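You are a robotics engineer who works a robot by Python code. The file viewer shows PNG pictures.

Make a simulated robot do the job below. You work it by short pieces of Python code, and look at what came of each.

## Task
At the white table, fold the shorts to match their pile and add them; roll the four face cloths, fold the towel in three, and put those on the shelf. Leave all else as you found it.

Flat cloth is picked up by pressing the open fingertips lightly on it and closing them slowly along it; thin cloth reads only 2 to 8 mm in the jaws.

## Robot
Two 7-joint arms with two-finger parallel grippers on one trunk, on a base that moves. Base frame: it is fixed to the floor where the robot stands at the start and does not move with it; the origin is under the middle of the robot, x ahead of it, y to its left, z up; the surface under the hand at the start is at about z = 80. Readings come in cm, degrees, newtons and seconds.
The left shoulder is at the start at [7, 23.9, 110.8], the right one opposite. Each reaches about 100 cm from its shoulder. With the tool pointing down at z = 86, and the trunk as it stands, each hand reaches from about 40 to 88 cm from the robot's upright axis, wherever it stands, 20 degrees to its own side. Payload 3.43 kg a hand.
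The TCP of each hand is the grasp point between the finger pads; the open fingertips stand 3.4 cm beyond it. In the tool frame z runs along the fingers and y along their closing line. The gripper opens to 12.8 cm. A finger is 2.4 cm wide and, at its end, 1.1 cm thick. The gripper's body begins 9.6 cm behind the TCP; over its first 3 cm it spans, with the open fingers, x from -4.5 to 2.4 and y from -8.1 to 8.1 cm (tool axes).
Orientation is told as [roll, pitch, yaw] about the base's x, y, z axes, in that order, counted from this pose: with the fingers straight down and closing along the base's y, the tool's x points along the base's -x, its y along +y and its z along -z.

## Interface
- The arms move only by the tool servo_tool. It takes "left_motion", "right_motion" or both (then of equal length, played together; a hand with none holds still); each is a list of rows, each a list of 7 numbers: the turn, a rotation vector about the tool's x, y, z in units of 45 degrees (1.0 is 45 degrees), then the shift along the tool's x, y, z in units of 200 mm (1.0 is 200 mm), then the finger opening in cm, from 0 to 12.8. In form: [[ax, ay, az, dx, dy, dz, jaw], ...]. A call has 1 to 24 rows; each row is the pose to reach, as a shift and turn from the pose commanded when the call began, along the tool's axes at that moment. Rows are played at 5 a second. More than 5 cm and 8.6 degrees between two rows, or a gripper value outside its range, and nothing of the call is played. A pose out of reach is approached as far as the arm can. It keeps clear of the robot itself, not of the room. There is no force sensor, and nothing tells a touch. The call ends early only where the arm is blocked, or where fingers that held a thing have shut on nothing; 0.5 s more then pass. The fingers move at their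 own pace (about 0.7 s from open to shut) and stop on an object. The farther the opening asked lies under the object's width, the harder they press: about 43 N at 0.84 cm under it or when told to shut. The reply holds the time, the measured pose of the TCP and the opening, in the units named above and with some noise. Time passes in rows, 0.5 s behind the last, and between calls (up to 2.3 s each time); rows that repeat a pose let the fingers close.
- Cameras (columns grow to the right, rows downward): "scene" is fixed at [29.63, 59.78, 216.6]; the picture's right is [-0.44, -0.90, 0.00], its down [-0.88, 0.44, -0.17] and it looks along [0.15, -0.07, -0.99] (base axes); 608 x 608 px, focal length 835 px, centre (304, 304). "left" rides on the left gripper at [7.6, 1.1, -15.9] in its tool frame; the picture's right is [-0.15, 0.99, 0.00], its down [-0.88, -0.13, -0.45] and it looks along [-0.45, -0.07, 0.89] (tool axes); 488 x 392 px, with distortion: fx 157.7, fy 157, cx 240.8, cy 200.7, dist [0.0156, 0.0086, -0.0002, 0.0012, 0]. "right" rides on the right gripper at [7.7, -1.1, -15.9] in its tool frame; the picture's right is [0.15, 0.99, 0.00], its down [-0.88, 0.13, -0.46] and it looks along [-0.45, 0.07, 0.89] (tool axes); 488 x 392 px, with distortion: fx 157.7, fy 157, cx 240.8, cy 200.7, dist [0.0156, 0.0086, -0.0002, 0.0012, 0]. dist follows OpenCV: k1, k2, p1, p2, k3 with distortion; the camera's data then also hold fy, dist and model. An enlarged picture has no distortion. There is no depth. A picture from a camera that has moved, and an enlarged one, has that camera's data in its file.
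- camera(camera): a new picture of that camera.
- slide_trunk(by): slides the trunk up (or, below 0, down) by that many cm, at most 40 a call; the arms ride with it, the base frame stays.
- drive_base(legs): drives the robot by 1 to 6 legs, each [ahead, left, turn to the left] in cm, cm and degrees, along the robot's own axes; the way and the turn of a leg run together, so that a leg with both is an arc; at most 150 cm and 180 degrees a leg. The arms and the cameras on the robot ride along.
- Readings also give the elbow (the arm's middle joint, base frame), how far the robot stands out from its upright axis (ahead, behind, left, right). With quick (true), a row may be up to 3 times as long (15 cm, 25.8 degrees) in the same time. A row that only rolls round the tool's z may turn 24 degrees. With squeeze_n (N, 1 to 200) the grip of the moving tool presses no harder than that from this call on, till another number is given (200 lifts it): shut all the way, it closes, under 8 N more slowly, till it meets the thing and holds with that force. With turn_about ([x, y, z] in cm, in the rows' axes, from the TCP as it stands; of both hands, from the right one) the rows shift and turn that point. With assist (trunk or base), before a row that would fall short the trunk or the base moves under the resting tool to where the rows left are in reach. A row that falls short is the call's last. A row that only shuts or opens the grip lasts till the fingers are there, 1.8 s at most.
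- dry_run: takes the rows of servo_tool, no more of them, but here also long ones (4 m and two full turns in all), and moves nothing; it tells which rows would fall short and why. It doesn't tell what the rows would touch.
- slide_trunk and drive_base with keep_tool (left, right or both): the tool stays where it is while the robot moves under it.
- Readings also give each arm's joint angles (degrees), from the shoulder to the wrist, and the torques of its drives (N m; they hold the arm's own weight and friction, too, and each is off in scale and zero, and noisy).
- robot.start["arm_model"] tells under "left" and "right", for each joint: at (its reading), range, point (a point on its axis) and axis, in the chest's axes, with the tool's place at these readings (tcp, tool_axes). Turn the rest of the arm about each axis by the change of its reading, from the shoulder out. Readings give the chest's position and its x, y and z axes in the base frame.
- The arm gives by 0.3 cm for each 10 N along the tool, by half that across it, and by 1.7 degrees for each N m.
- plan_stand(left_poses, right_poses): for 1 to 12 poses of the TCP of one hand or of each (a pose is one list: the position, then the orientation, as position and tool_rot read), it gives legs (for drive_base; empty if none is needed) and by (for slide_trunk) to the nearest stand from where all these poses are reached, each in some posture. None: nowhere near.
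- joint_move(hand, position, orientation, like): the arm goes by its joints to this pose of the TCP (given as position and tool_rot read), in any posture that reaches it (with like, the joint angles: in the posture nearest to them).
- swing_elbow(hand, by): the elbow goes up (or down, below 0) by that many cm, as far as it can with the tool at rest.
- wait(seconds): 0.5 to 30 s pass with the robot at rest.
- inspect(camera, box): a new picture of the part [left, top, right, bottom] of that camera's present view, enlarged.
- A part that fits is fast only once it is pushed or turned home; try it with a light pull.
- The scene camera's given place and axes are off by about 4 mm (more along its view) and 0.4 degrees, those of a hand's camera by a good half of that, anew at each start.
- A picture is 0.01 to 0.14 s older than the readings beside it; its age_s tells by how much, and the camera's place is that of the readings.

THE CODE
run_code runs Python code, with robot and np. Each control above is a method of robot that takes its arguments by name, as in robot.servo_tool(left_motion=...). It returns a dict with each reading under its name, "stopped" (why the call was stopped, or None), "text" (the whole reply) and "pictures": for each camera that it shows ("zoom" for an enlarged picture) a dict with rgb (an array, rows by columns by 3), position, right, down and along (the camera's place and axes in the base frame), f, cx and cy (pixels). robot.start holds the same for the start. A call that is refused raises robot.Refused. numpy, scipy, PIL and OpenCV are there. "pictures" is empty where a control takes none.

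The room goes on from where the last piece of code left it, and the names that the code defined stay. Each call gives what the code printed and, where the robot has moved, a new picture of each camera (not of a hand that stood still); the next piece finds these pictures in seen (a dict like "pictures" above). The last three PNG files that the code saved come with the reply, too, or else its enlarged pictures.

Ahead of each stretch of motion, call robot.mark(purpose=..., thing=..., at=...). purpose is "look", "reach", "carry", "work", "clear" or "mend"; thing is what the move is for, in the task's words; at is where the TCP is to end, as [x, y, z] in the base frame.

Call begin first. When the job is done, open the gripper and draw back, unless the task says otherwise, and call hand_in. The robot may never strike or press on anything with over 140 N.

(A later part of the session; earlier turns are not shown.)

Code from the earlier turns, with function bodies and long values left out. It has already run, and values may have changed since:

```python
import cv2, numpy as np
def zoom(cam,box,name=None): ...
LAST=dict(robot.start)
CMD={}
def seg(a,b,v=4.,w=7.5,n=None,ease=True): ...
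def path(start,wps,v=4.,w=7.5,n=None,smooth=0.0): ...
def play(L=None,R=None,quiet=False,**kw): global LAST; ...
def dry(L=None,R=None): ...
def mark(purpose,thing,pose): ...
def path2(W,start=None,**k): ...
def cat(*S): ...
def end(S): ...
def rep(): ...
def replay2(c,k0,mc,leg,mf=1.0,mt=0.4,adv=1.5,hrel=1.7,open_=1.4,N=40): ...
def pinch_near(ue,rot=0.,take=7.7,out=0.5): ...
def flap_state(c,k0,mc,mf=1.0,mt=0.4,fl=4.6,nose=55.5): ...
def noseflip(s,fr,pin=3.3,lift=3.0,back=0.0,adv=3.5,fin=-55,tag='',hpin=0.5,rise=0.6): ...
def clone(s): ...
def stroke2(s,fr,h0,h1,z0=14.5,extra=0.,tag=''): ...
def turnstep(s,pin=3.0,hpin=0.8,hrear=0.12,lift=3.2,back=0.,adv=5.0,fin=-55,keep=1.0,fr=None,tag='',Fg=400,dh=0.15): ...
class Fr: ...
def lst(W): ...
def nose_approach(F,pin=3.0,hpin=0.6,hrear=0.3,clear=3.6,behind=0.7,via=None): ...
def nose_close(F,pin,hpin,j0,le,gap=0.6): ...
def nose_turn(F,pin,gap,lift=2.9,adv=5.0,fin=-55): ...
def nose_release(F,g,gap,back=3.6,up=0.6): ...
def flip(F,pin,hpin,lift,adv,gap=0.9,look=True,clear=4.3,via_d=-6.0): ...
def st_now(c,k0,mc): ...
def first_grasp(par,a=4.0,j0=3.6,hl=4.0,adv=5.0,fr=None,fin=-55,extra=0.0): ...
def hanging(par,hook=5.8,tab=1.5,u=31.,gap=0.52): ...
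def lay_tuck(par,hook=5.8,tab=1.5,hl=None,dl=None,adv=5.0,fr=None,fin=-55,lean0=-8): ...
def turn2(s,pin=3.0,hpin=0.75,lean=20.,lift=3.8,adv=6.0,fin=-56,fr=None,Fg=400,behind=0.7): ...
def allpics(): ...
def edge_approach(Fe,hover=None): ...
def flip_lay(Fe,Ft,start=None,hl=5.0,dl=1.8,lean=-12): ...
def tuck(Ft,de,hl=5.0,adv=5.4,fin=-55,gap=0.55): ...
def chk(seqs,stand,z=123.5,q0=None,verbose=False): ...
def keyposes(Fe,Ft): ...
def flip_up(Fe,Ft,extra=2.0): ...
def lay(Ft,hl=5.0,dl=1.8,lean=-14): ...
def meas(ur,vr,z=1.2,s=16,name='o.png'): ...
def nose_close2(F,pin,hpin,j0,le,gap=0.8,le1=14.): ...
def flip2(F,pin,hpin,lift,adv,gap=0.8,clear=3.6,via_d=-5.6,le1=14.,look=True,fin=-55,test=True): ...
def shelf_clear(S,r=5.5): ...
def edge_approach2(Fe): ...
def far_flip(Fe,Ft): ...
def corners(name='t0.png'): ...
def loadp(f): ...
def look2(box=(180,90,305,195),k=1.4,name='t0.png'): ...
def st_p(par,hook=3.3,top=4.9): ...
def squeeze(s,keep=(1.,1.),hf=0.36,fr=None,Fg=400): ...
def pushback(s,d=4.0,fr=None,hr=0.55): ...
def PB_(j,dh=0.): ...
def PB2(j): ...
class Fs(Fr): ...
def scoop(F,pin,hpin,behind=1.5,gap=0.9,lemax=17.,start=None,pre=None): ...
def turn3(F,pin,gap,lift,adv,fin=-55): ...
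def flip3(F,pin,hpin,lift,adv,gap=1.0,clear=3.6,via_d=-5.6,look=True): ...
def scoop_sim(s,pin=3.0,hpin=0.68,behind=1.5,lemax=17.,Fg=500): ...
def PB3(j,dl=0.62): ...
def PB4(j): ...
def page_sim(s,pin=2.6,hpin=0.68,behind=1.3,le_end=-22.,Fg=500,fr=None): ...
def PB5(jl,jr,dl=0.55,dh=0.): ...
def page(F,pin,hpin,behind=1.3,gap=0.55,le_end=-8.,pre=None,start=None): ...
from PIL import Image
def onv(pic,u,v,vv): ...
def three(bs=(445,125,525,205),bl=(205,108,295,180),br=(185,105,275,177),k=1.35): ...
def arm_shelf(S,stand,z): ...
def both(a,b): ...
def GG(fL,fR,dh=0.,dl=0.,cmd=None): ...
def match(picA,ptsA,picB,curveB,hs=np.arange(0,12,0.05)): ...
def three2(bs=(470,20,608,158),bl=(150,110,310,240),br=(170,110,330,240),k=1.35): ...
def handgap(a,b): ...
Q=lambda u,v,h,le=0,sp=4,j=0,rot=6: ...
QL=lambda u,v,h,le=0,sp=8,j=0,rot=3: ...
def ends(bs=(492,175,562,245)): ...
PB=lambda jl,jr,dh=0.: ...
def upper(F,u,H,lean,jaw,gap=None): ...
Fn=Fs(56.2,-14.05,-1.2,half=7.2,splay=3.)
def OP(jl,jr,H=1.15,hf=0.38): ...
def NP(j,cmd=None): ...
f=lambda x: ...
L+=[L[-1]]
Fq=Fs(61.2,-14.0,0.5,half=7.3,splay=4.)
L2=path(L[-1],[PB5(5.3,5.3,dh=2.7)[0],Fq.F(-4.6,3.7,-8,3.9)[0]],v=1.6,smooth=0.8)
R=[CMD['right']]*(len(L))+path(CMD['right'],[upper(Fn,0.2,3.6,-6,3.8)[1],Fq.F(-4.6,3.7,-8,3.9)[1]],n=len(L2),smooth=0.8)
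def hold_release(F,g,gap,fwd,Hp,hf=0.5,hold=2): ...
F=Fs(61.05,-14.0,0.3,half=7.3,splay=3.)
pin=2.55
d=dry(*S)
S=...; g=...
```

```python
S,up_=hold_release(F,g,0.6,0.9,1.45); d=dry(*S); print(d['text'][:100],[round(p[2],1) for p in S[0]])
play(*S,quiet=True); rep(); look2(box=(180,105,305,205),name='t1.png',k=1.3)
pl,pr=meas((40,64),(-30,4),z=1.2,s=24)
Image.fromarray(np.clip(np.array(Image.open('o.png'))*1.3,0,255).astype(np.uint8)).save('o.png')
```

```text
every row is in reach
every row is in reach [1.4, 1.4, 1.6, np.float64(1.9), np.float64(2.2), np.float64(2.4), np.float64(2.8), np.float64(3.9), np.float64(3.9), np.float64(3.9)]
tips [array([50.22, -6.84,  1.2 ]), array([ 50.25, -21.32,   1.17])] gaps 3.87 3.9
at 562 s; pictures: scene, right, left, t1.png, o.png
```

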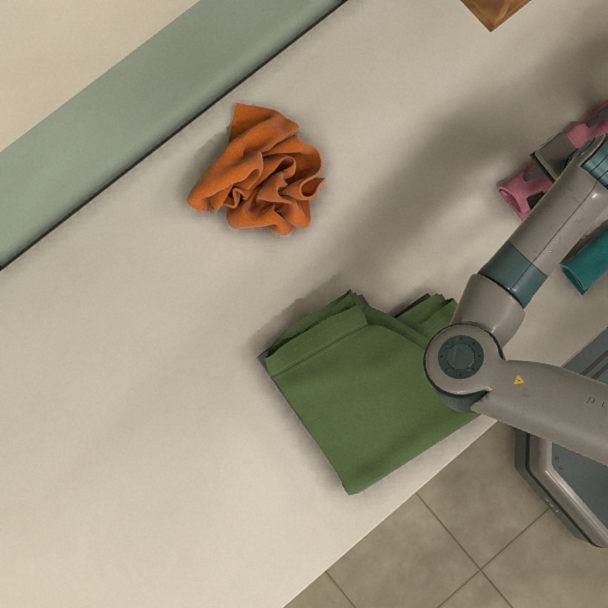

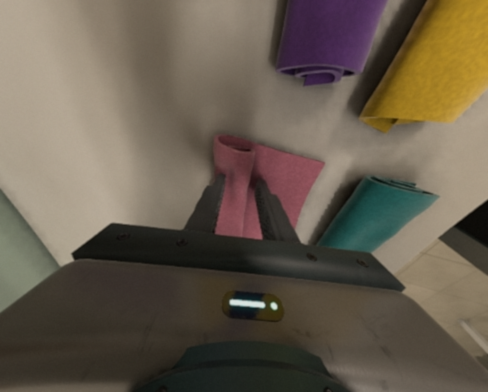

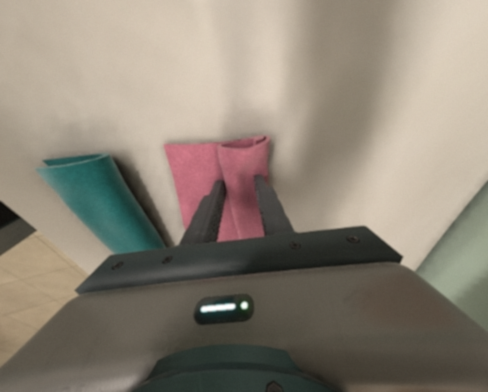

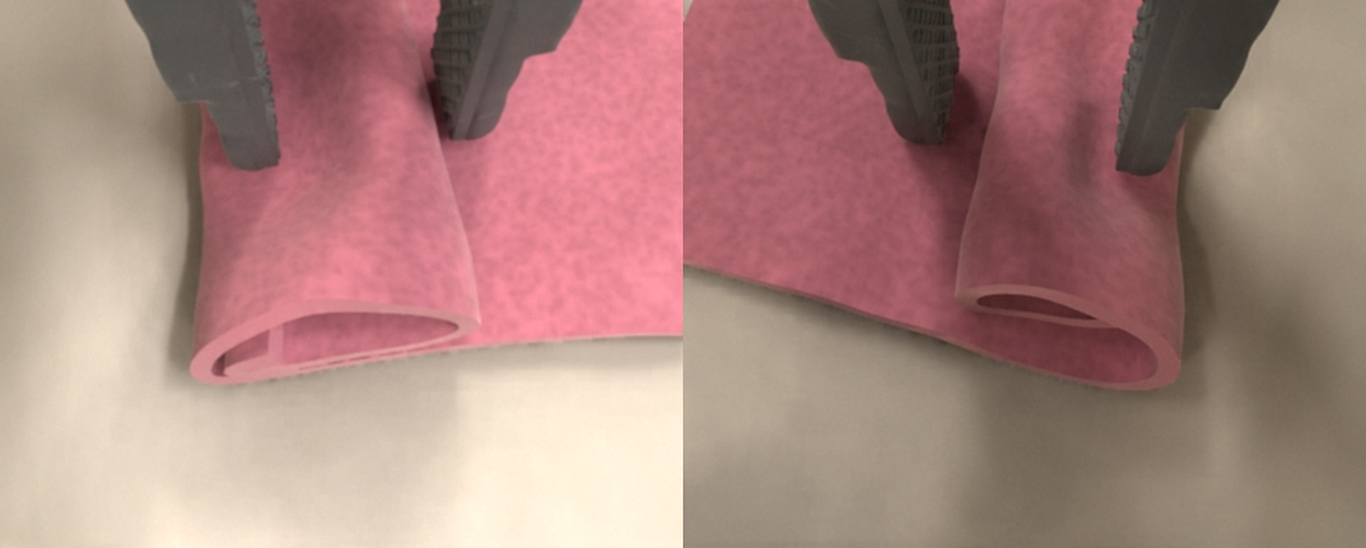

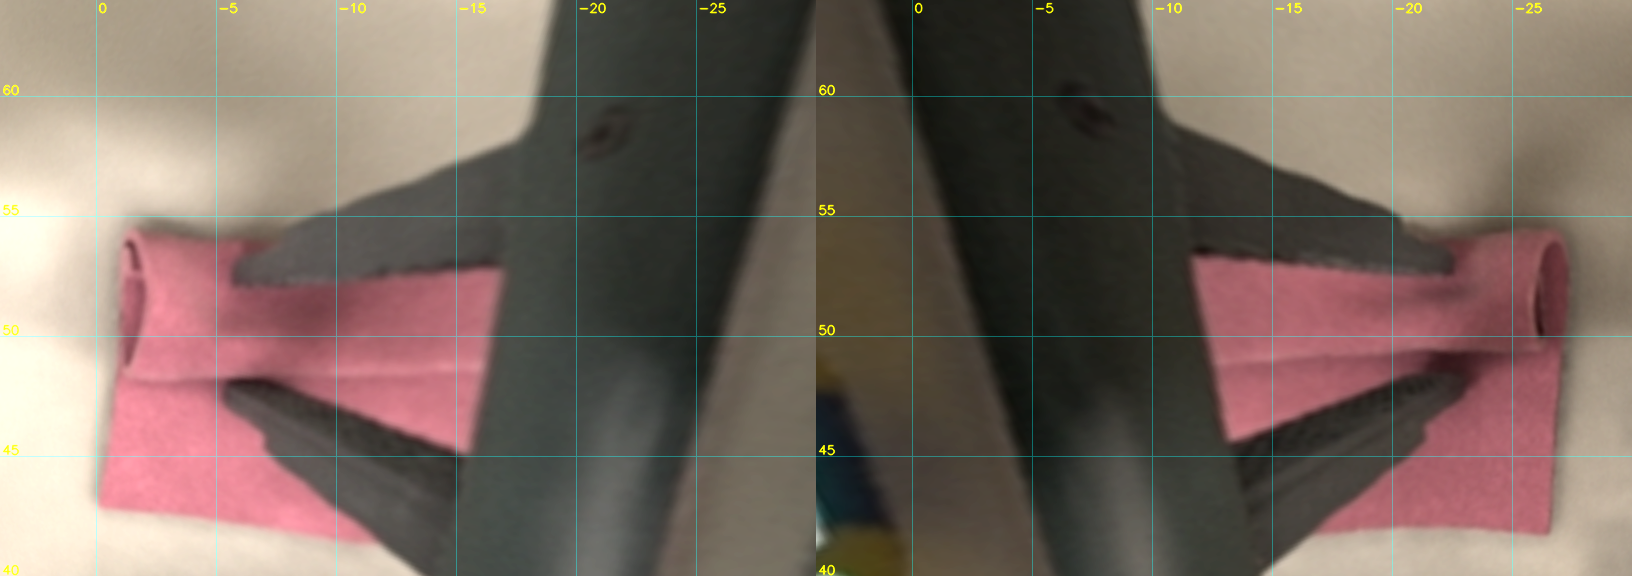

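```python
A=path2([upper(F,up_+4.0,1.4,-9,3.9)],v=1.1)
B=path2([upper(F,up_+4.2,2.8,-6,4.1),upper(F,up_+5.0,4.2,-4,4.7)],start=end(A),v=0.9,smooth=0.5)
S=cat(A,B); mark('work','face cloths',S[1][-1]); play(*S,quiet=True); rep(); look2(box=(180,105,305,205),name='t1.png',k=1.3)
pl,pr=meas((40,64),(-30,4),z=1.2,s=24)
Image.fromarray(np.clip(np.array(Image.open('o.png'))*1.3,0,255).astype(np.uint8)).save('o.png')
```

```text
tips [array([54.79, -6.72,  4.02]), array([ 54.9 , -21.33,   4.03])] gaps 4.77 4.69
at 565 s; pictures: scene, right, left, t1.png, o.png
```

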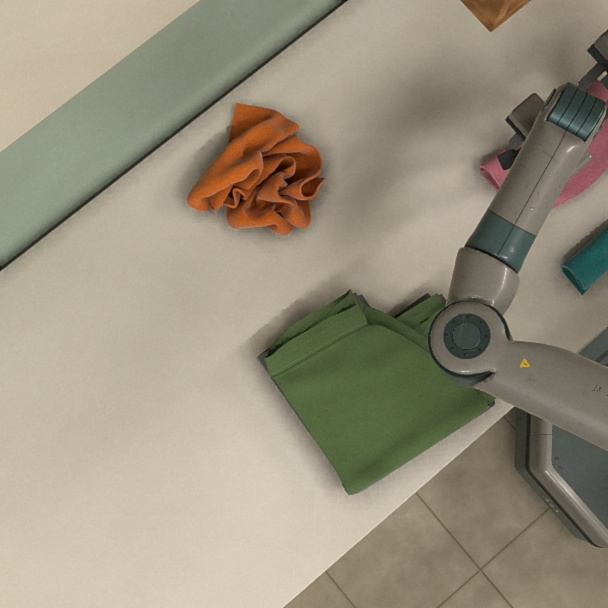

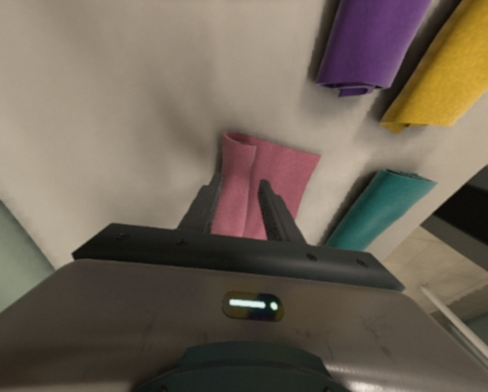

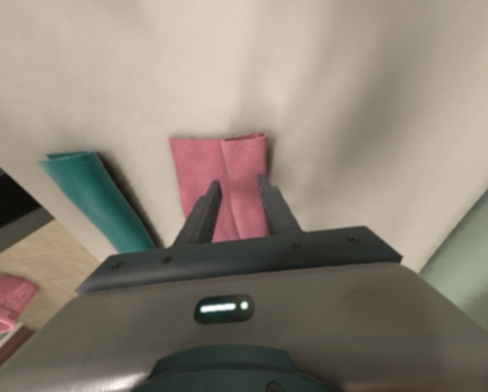

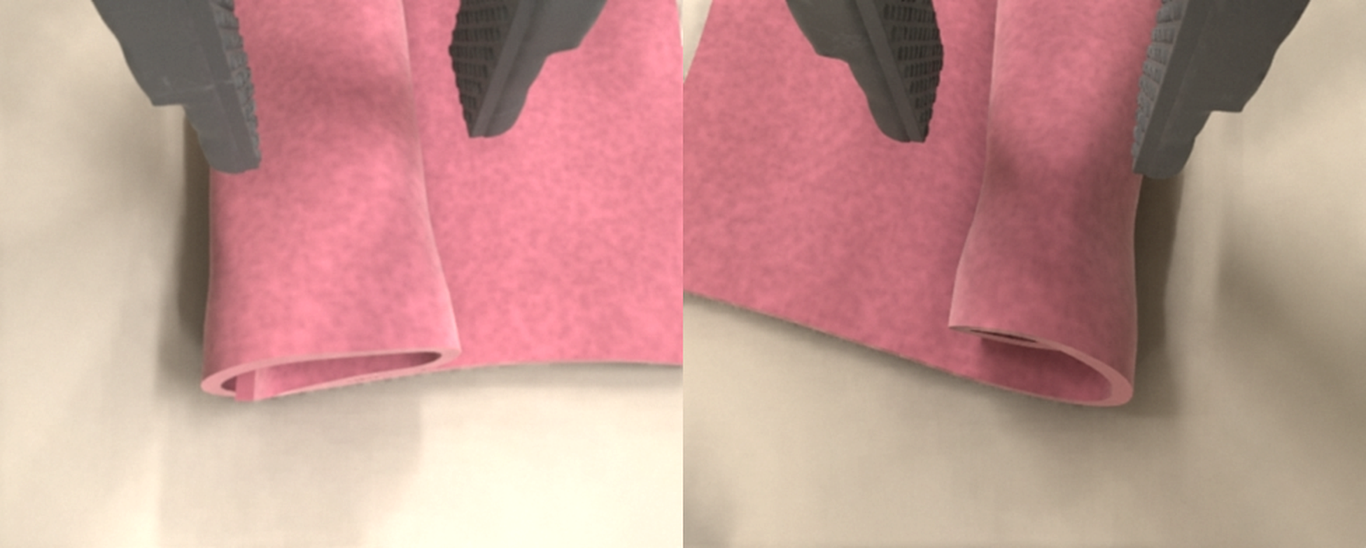

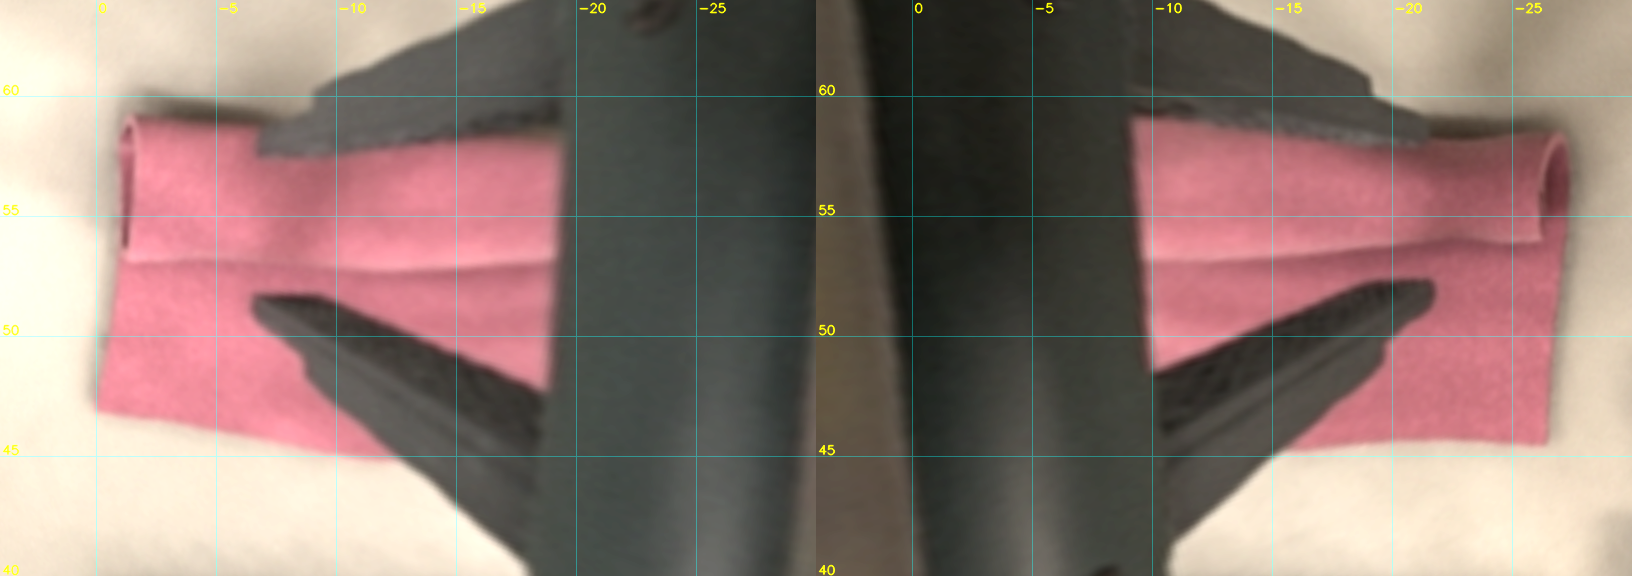

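```python
F=Fs(58.5,-14.0,-1.6,half=7.3,splay=3.)
pin=3.0
S=scoop(F,pin,1.05,gap=0.9,pre=[F.F(-pin-0.8,3.5,3,pin+1.6)]); d=dry(*S); print(d['text'][:100],shelf_clear(S))
if 'short' not in d['text'] and shelf_clear(S)>1.4:
    mark('work','face cloths',F.P(-9.2,2,-55,0)[1]); play(*S,squeeze_n=18,quiet=True); rep(); look2(box=(195,115,290,195),name='t1.png',k=1.3)
    if min(LAST['left_finger_gap'],LAST['right_finger_gap'])>0.6:
        F.splay=5.; S,g=turn3(F,pin,0.9,4.2,6.6,fin=-58); play(*S,quiet=True); rep(); a,b,c=ends(bs=(485,160,560,235))
```

```text
every row is in reach
every row is in reach 3.4
tips [array([56.16, -6.63,  1.  ]), array([ 55.75, -21.25,   0.98])] gaps 0.75 0.91
tips [array([49.55, -6.46,  2.12]), array([ 49.13, -21.08,   2.07])] gaps 0.7 0.85
at 572 s; pictures: scene, right, left, t1.png, t0.png
```

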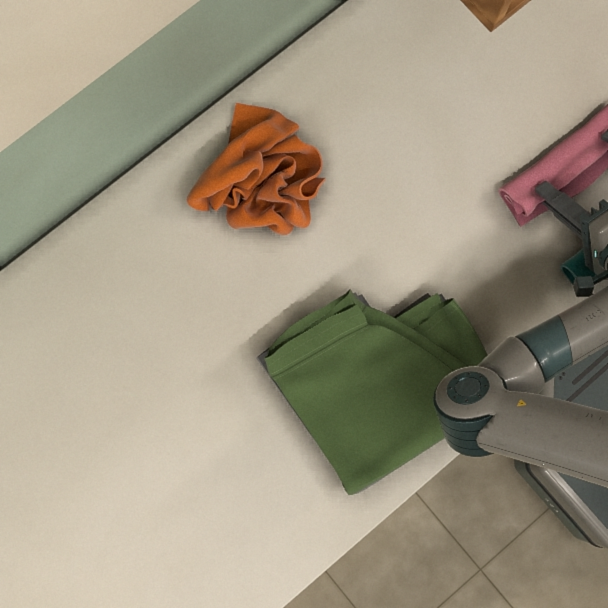

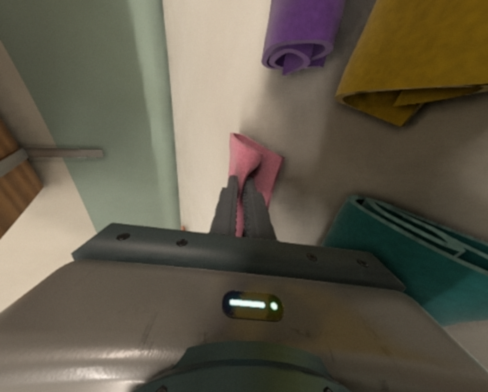

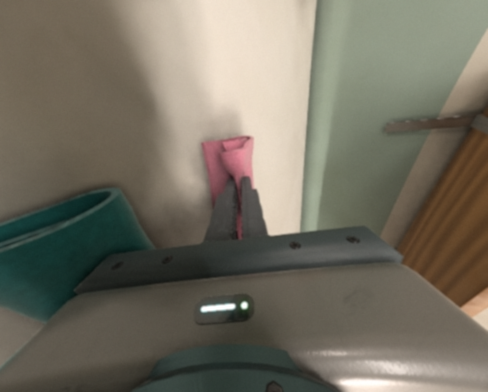

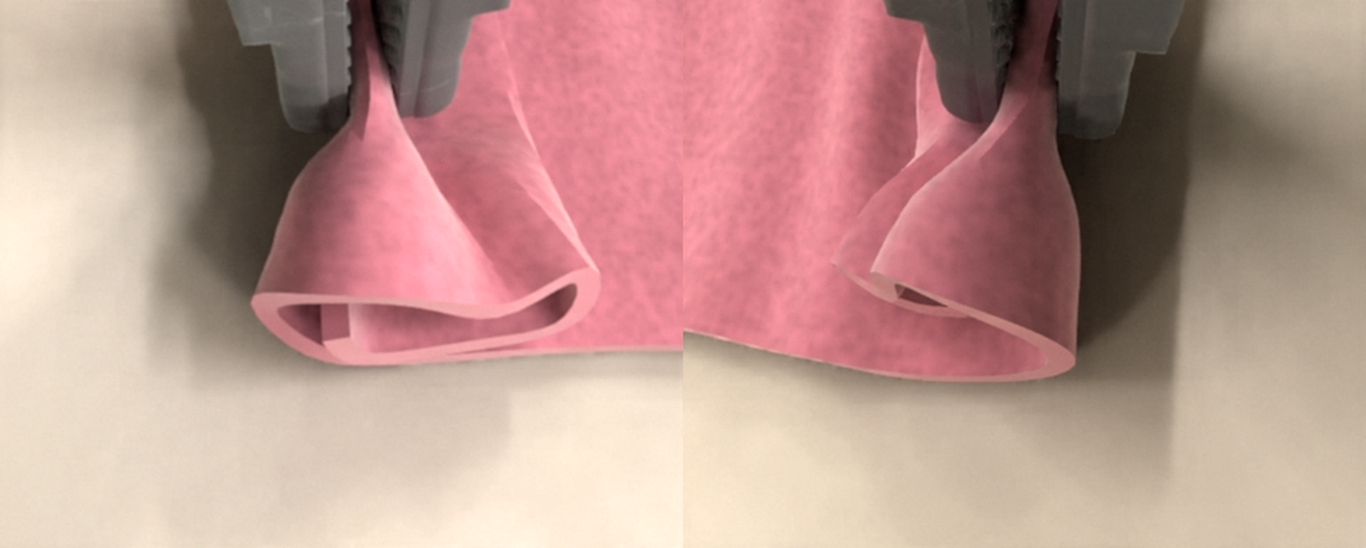

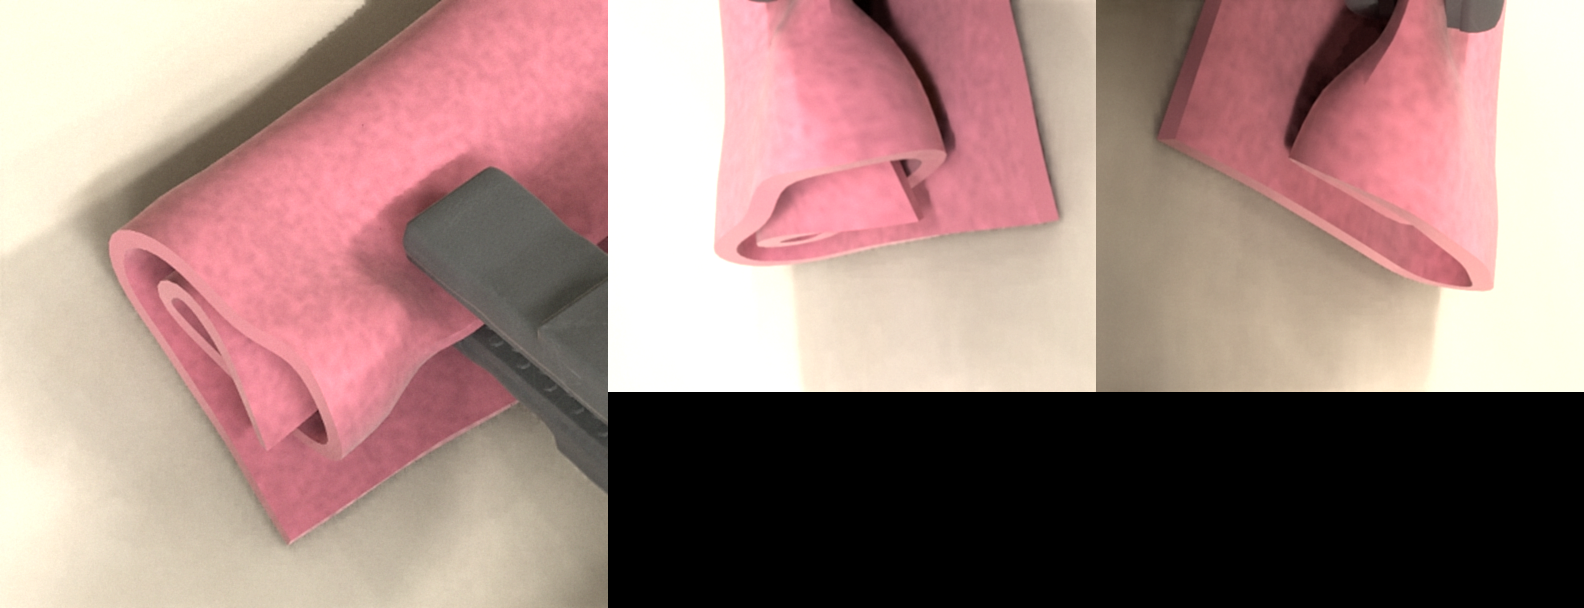

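```python
zz=[zoom('right',(250,15,350,95)),zoom('right',(325,40,488,170)),zoom('right',(310,175,488,318)),zoom('left',(0,165,165,297))]
f=lambda x,k:np.clip(x*k,0,255).astype(np.uint8)
ims=[np.array(Image.fromarray(f(z['rgb'],k)).resize((732,588))) for z,k in zip(zz,(1.6,2.0,3.2,2.6))]
Image.fromarray(np.vstack([np.hstack(ims[:2]),np.hstack(ims[2:])])).save('t0.png')
```

```text
at 572 s; pictures: t0.png
```

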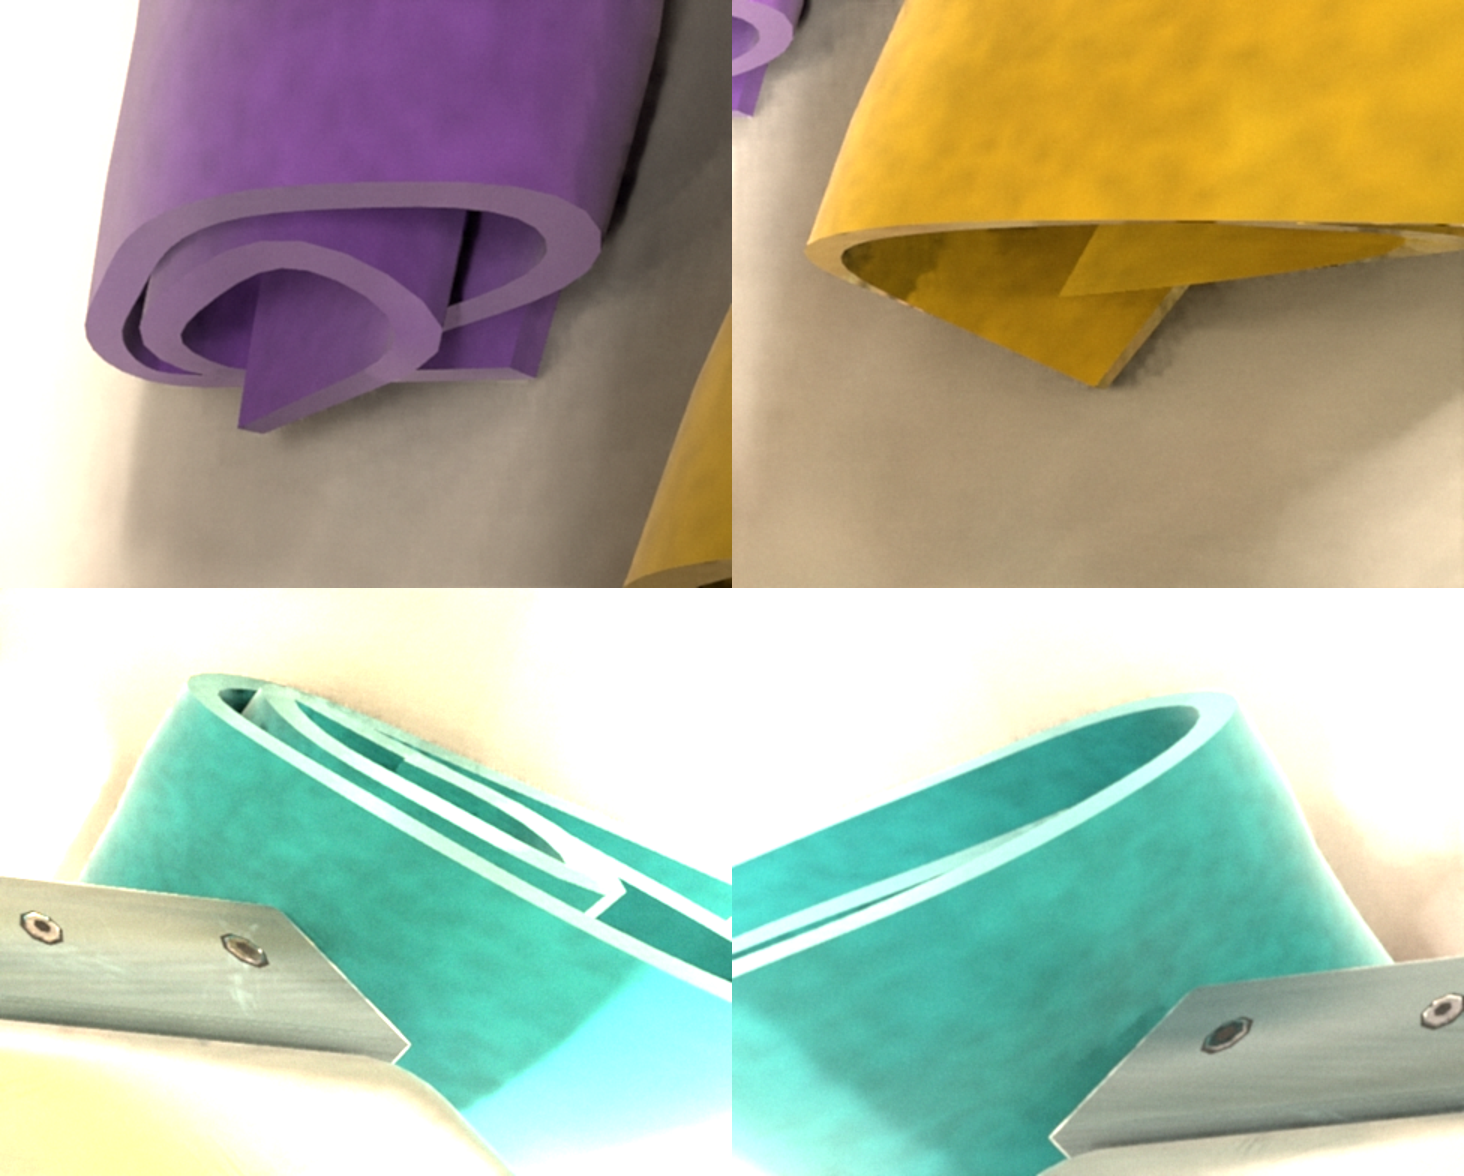

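```python
A=path2([F.P(g[0]+0.3,g[1]+0.8,-58,0),F.P(g[0]+1.3,g[1]+0.7,-58,0),F.P(g[0]+1.5,g[1],-58,0)],v=0.8,smooth=0.3); g=(g[0]+1.5,g[1],-58)
S,up_=hold_release(F,g,0.8,0.9,1.65); S=cat(A,S); d=dry(*S); print(d['text'][:100])
play(*S,quiet=True); rep(); look2(box=(180,105,305,205),name='t1.png',k=1.3)
pl,pr=meas((38,62),(-30,4),z=1.2,s=24)
Image.fromarray(np.clip(np.array(Image.open('o.png'))*1.3,0,255).astype(np.uint8)).save('o.png')
```

```text
every row is in reach
every row is in reach
tips [array([48.28, -6.37,  1.24]), array([ 47.93, -21.02,   1.26])] gaps 4.19 4.22
at 576 s; pictures: scene, right, left, t1.png, o.png
```

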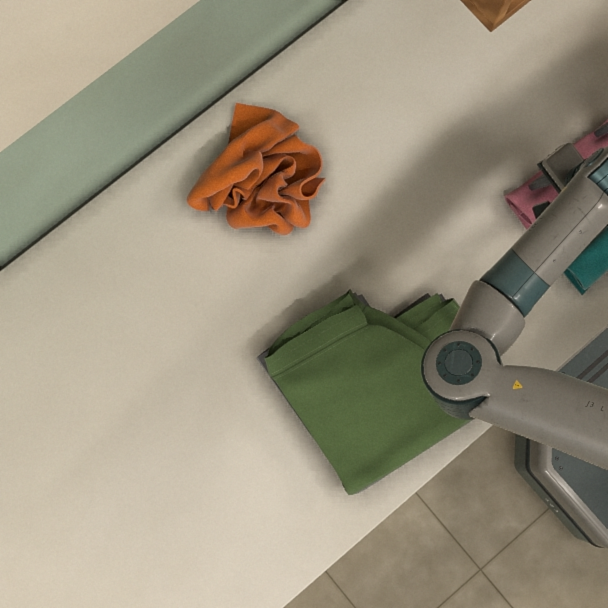

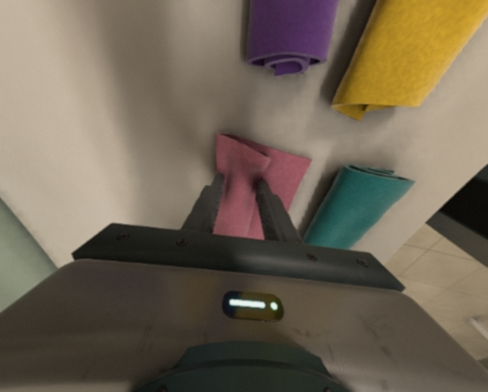

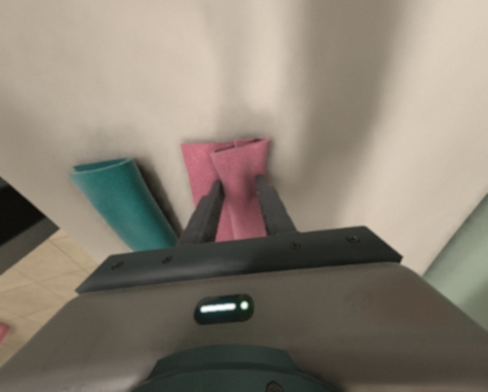

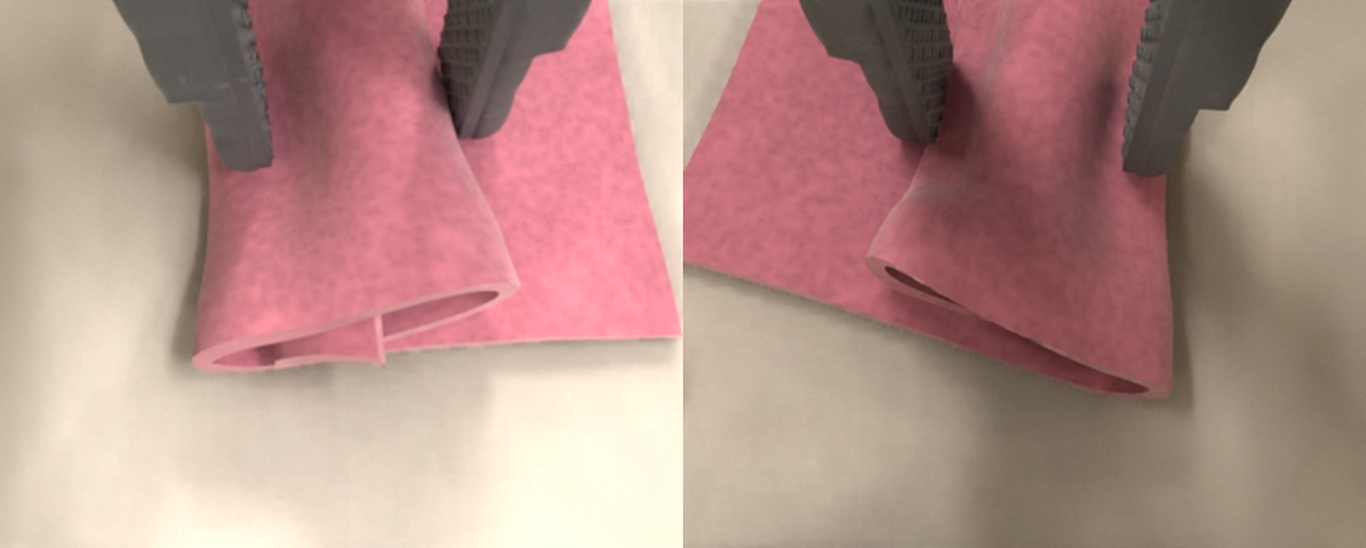

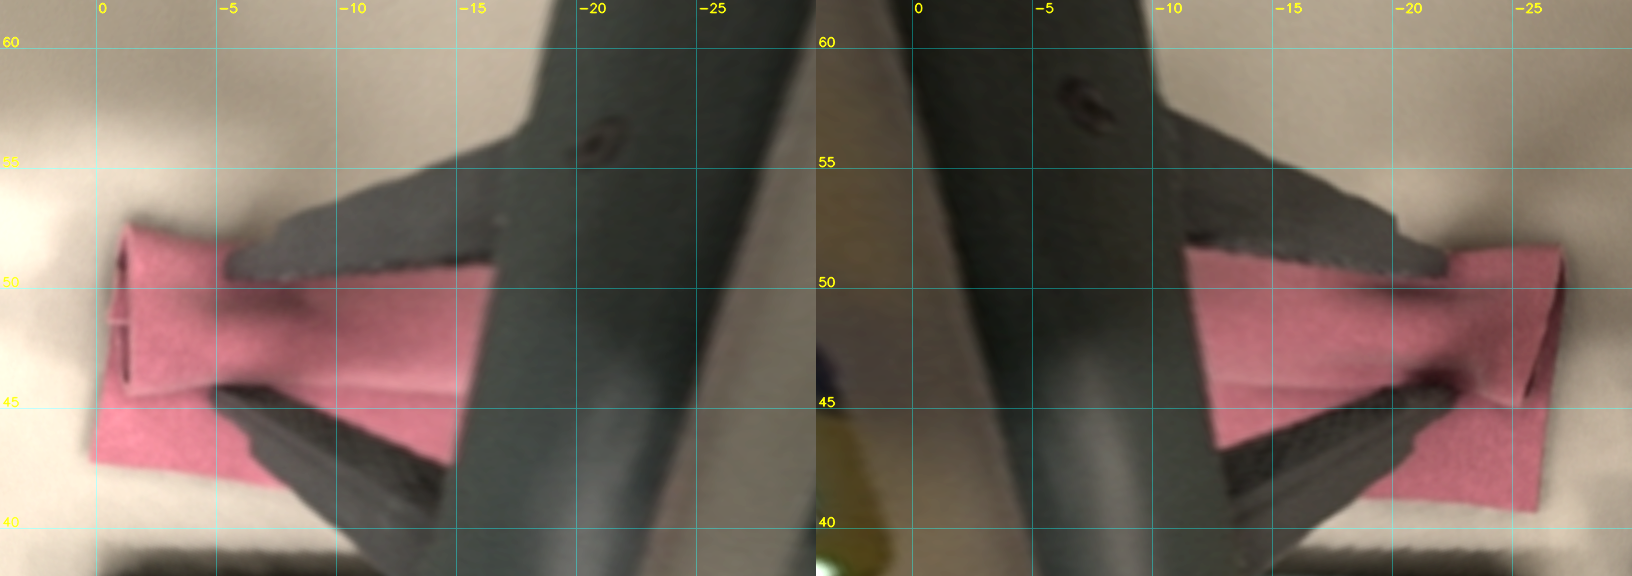

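```python
F2=Fs(58.5,-14.0,0.5,half=7.3,splay=4.)
A=path2([upper(F2,up_+6.0,1.55,-9,4.2)],v=1.4)
B=path2([upper(F2,up_+6.2,2.9,-6,4.3),upper(F2,up_+6.8,4.2,-4,4.7)],start=end(A),v=0.9,smooth=0.5)
S=cat(A,B); mark('work','face cloths',S[1][-1]); play(*S,quiet=True); rep(); look2(box=(180,105,305,205),name='t1.png',k=1.3)
pl,pr=meas((40,64),(-30,4),z=1.2,s=24)
Image.fromarray(np.clip(np.array(Image.open('o.png'))*1.3,0,255).astype(np.uint8)).save('o.png')
```

```text
tips [array([54.6 , -6.76,  4.07]), array([ 54.71, -21.38,   4.06])] gaps 4.78 4.53
at 578 s; pictures: scene, right, left, t1.png, o.png
```

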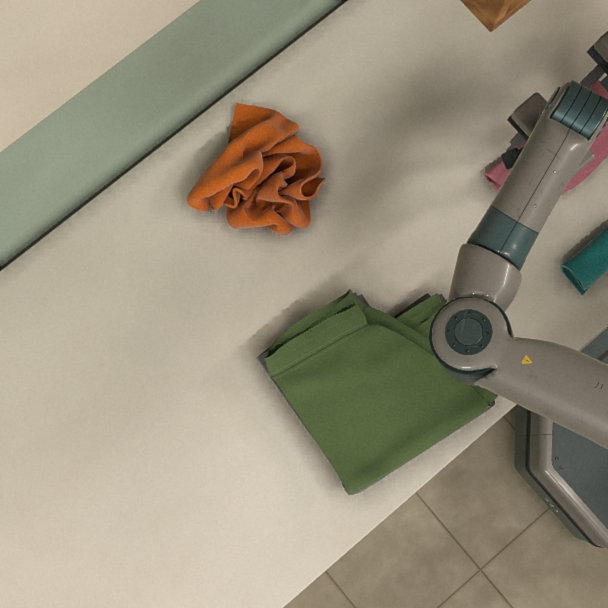

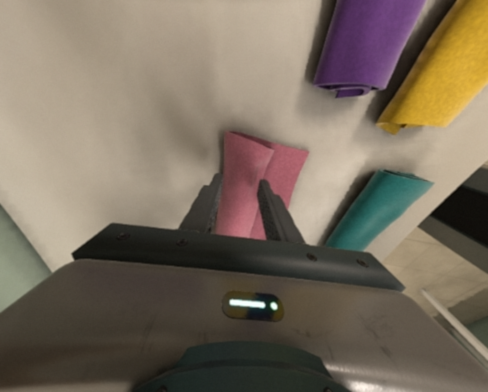

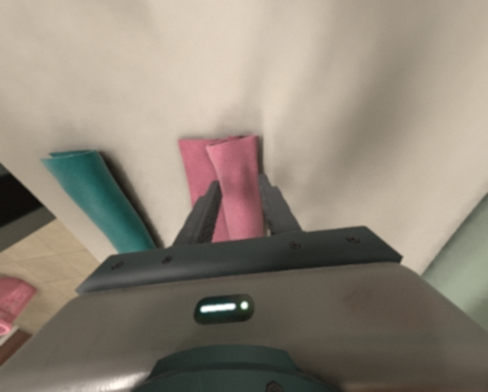

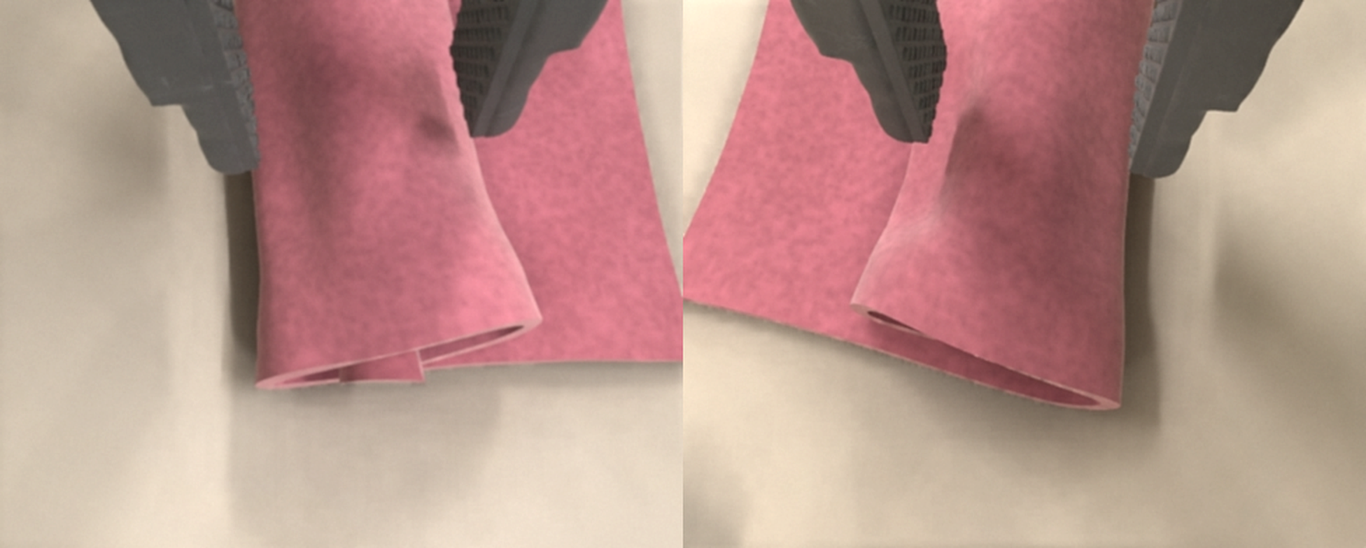

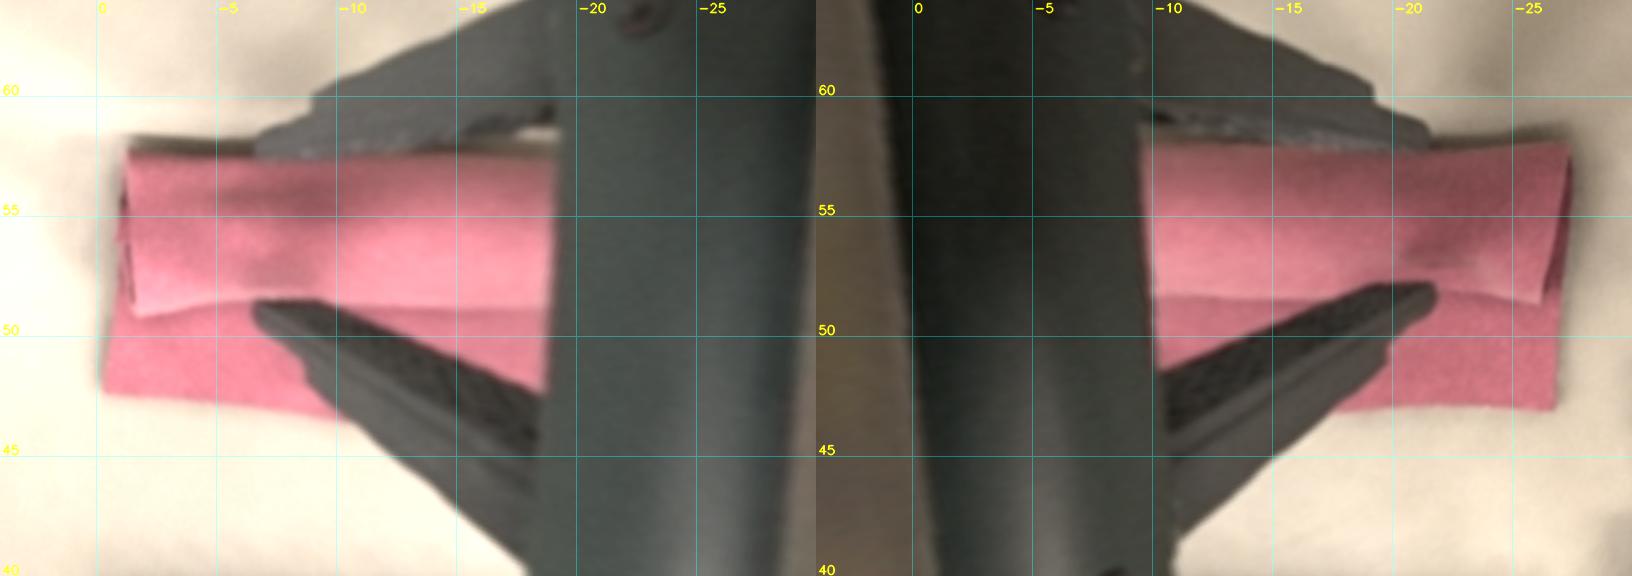

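```python
F=Fs(57.65,-14.0,0.,half=7.3,splay=3.)
pin=3.4
S=scoop(F,pin,1.15,gap=1.0,pre=[F.F(-pin-0.8,3.5,3,pin+1.5)]); d=dry(*S); print(d['text'][:100],shelf_clear(S))
if 'short' not in d['text'] and shelf_clear(S)>1.4:
    mark('work','face cloths',F.P(-10,2,-55,0)[1]); play(*S,squeeze_n=18,quiet=True); rep(); look2(box=(195,115,290,195),name='t1.png',k=1.3)
    if min(LAST['left_finger_gap'],LAST['right_finger_gap'])>0.6:
        F.splay=5.; S,g=turn3(F,pin,1.0,4.3,7.0,fin=-58); play(*S,quiet=True); rep(); a,b,c=ends(bs=(490,168,565,243))
```

```text
every row is in reach
every row is in reach 3.9
tips [array([54.77, -6.71,  1.02]), array([ 54.8 , -21.29,   0.99])] gaps 1.44 1.46
tips [array([47.78, -6.7 ,  2.1 ]), array([ 47.82, -21.3 ,   2.11])] gaps 1.1 0.93
at 586 s; pictures: scene, right, left, t1.png, t0.png
```

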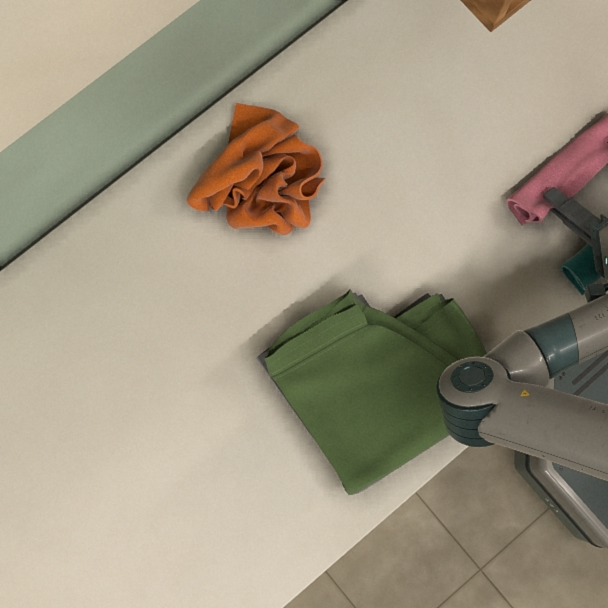

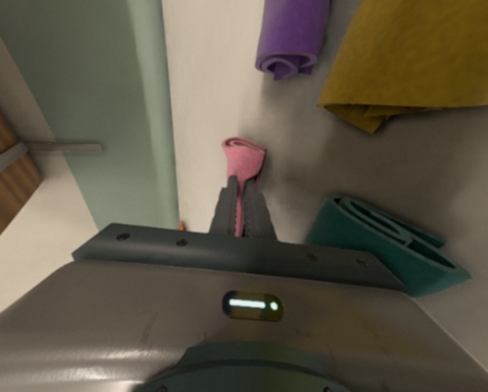

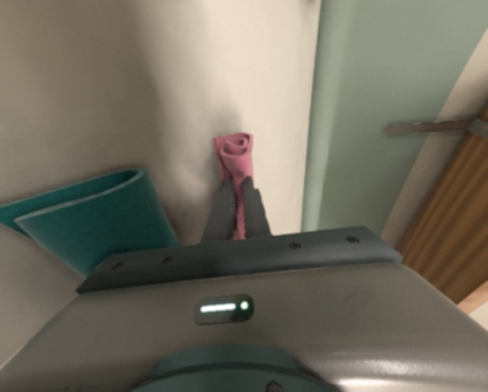

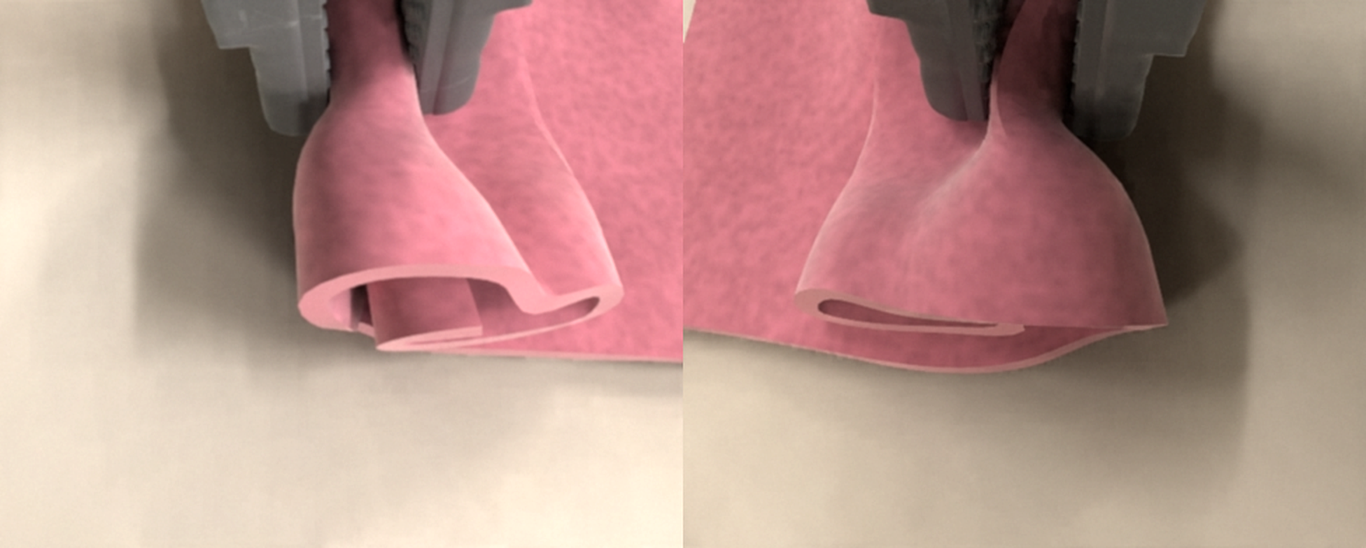

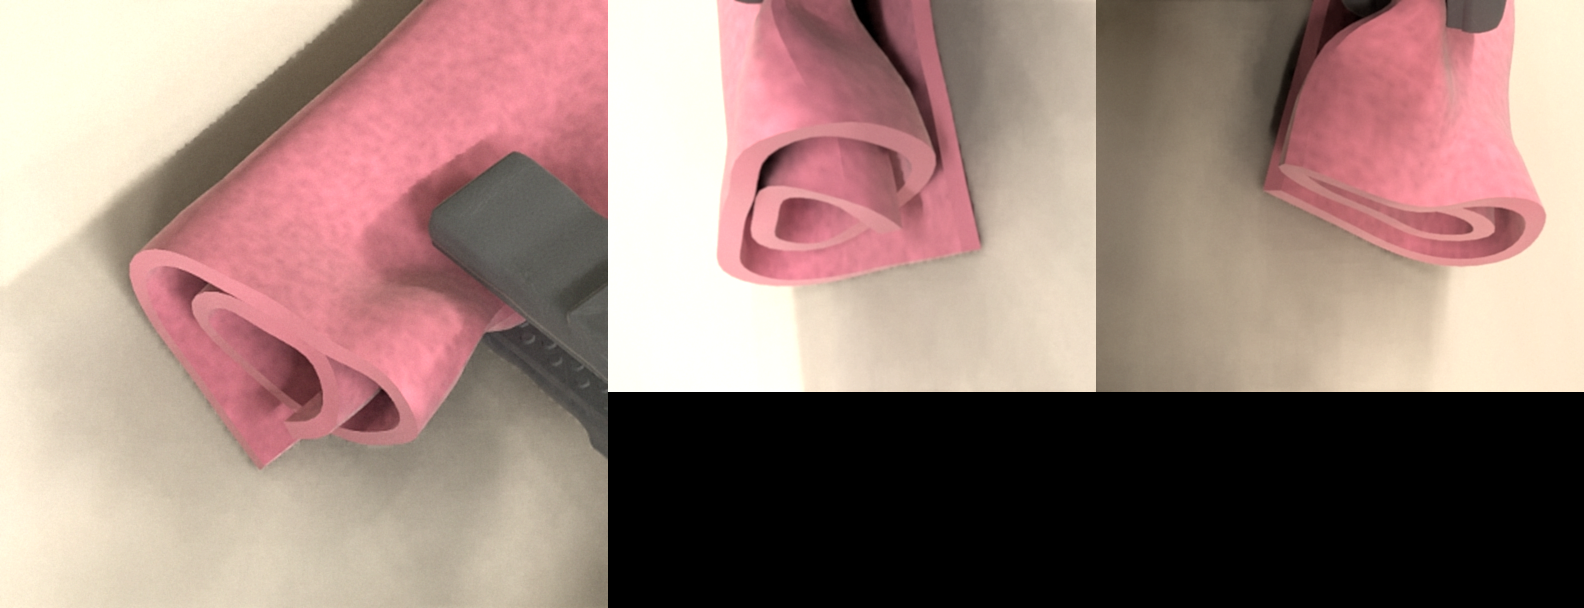

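```python
S,up_=hold_release(F,g,1.0,0.3,1.9,hold=3)
B=path2([upper(F,up_+0.2,3.0,-8,5.0),upper(F,up_+0.4,5.5,-6,6.0)],start=end(S),v=0.9,smooth=0.5)
S=cat(S,B); d=dry(*S); print(d['text'][:100])
mark('clear','face cloths',S[1][-1]); play(*S,quiet=True); rep(); look2(box=(180,100,305,205),name='t1.png',k=1.3)
pl,pr=meas((36,60),(-30,4),z=1.2,s=24)
Image.fromarray(np.clip(np.array(Image.open('o.png'))*1.3,0,255).astype(np.uint8)).save('o.png')
```

```text
every row is in reach
every row is in reach
tips [array([45.13, -6.73,  5.21]), array([ 45.14, -21.28,   5.17])] gaps 6.02 5.98
at 589 s; pictures: scene, right, left, t1.png, o.png
```

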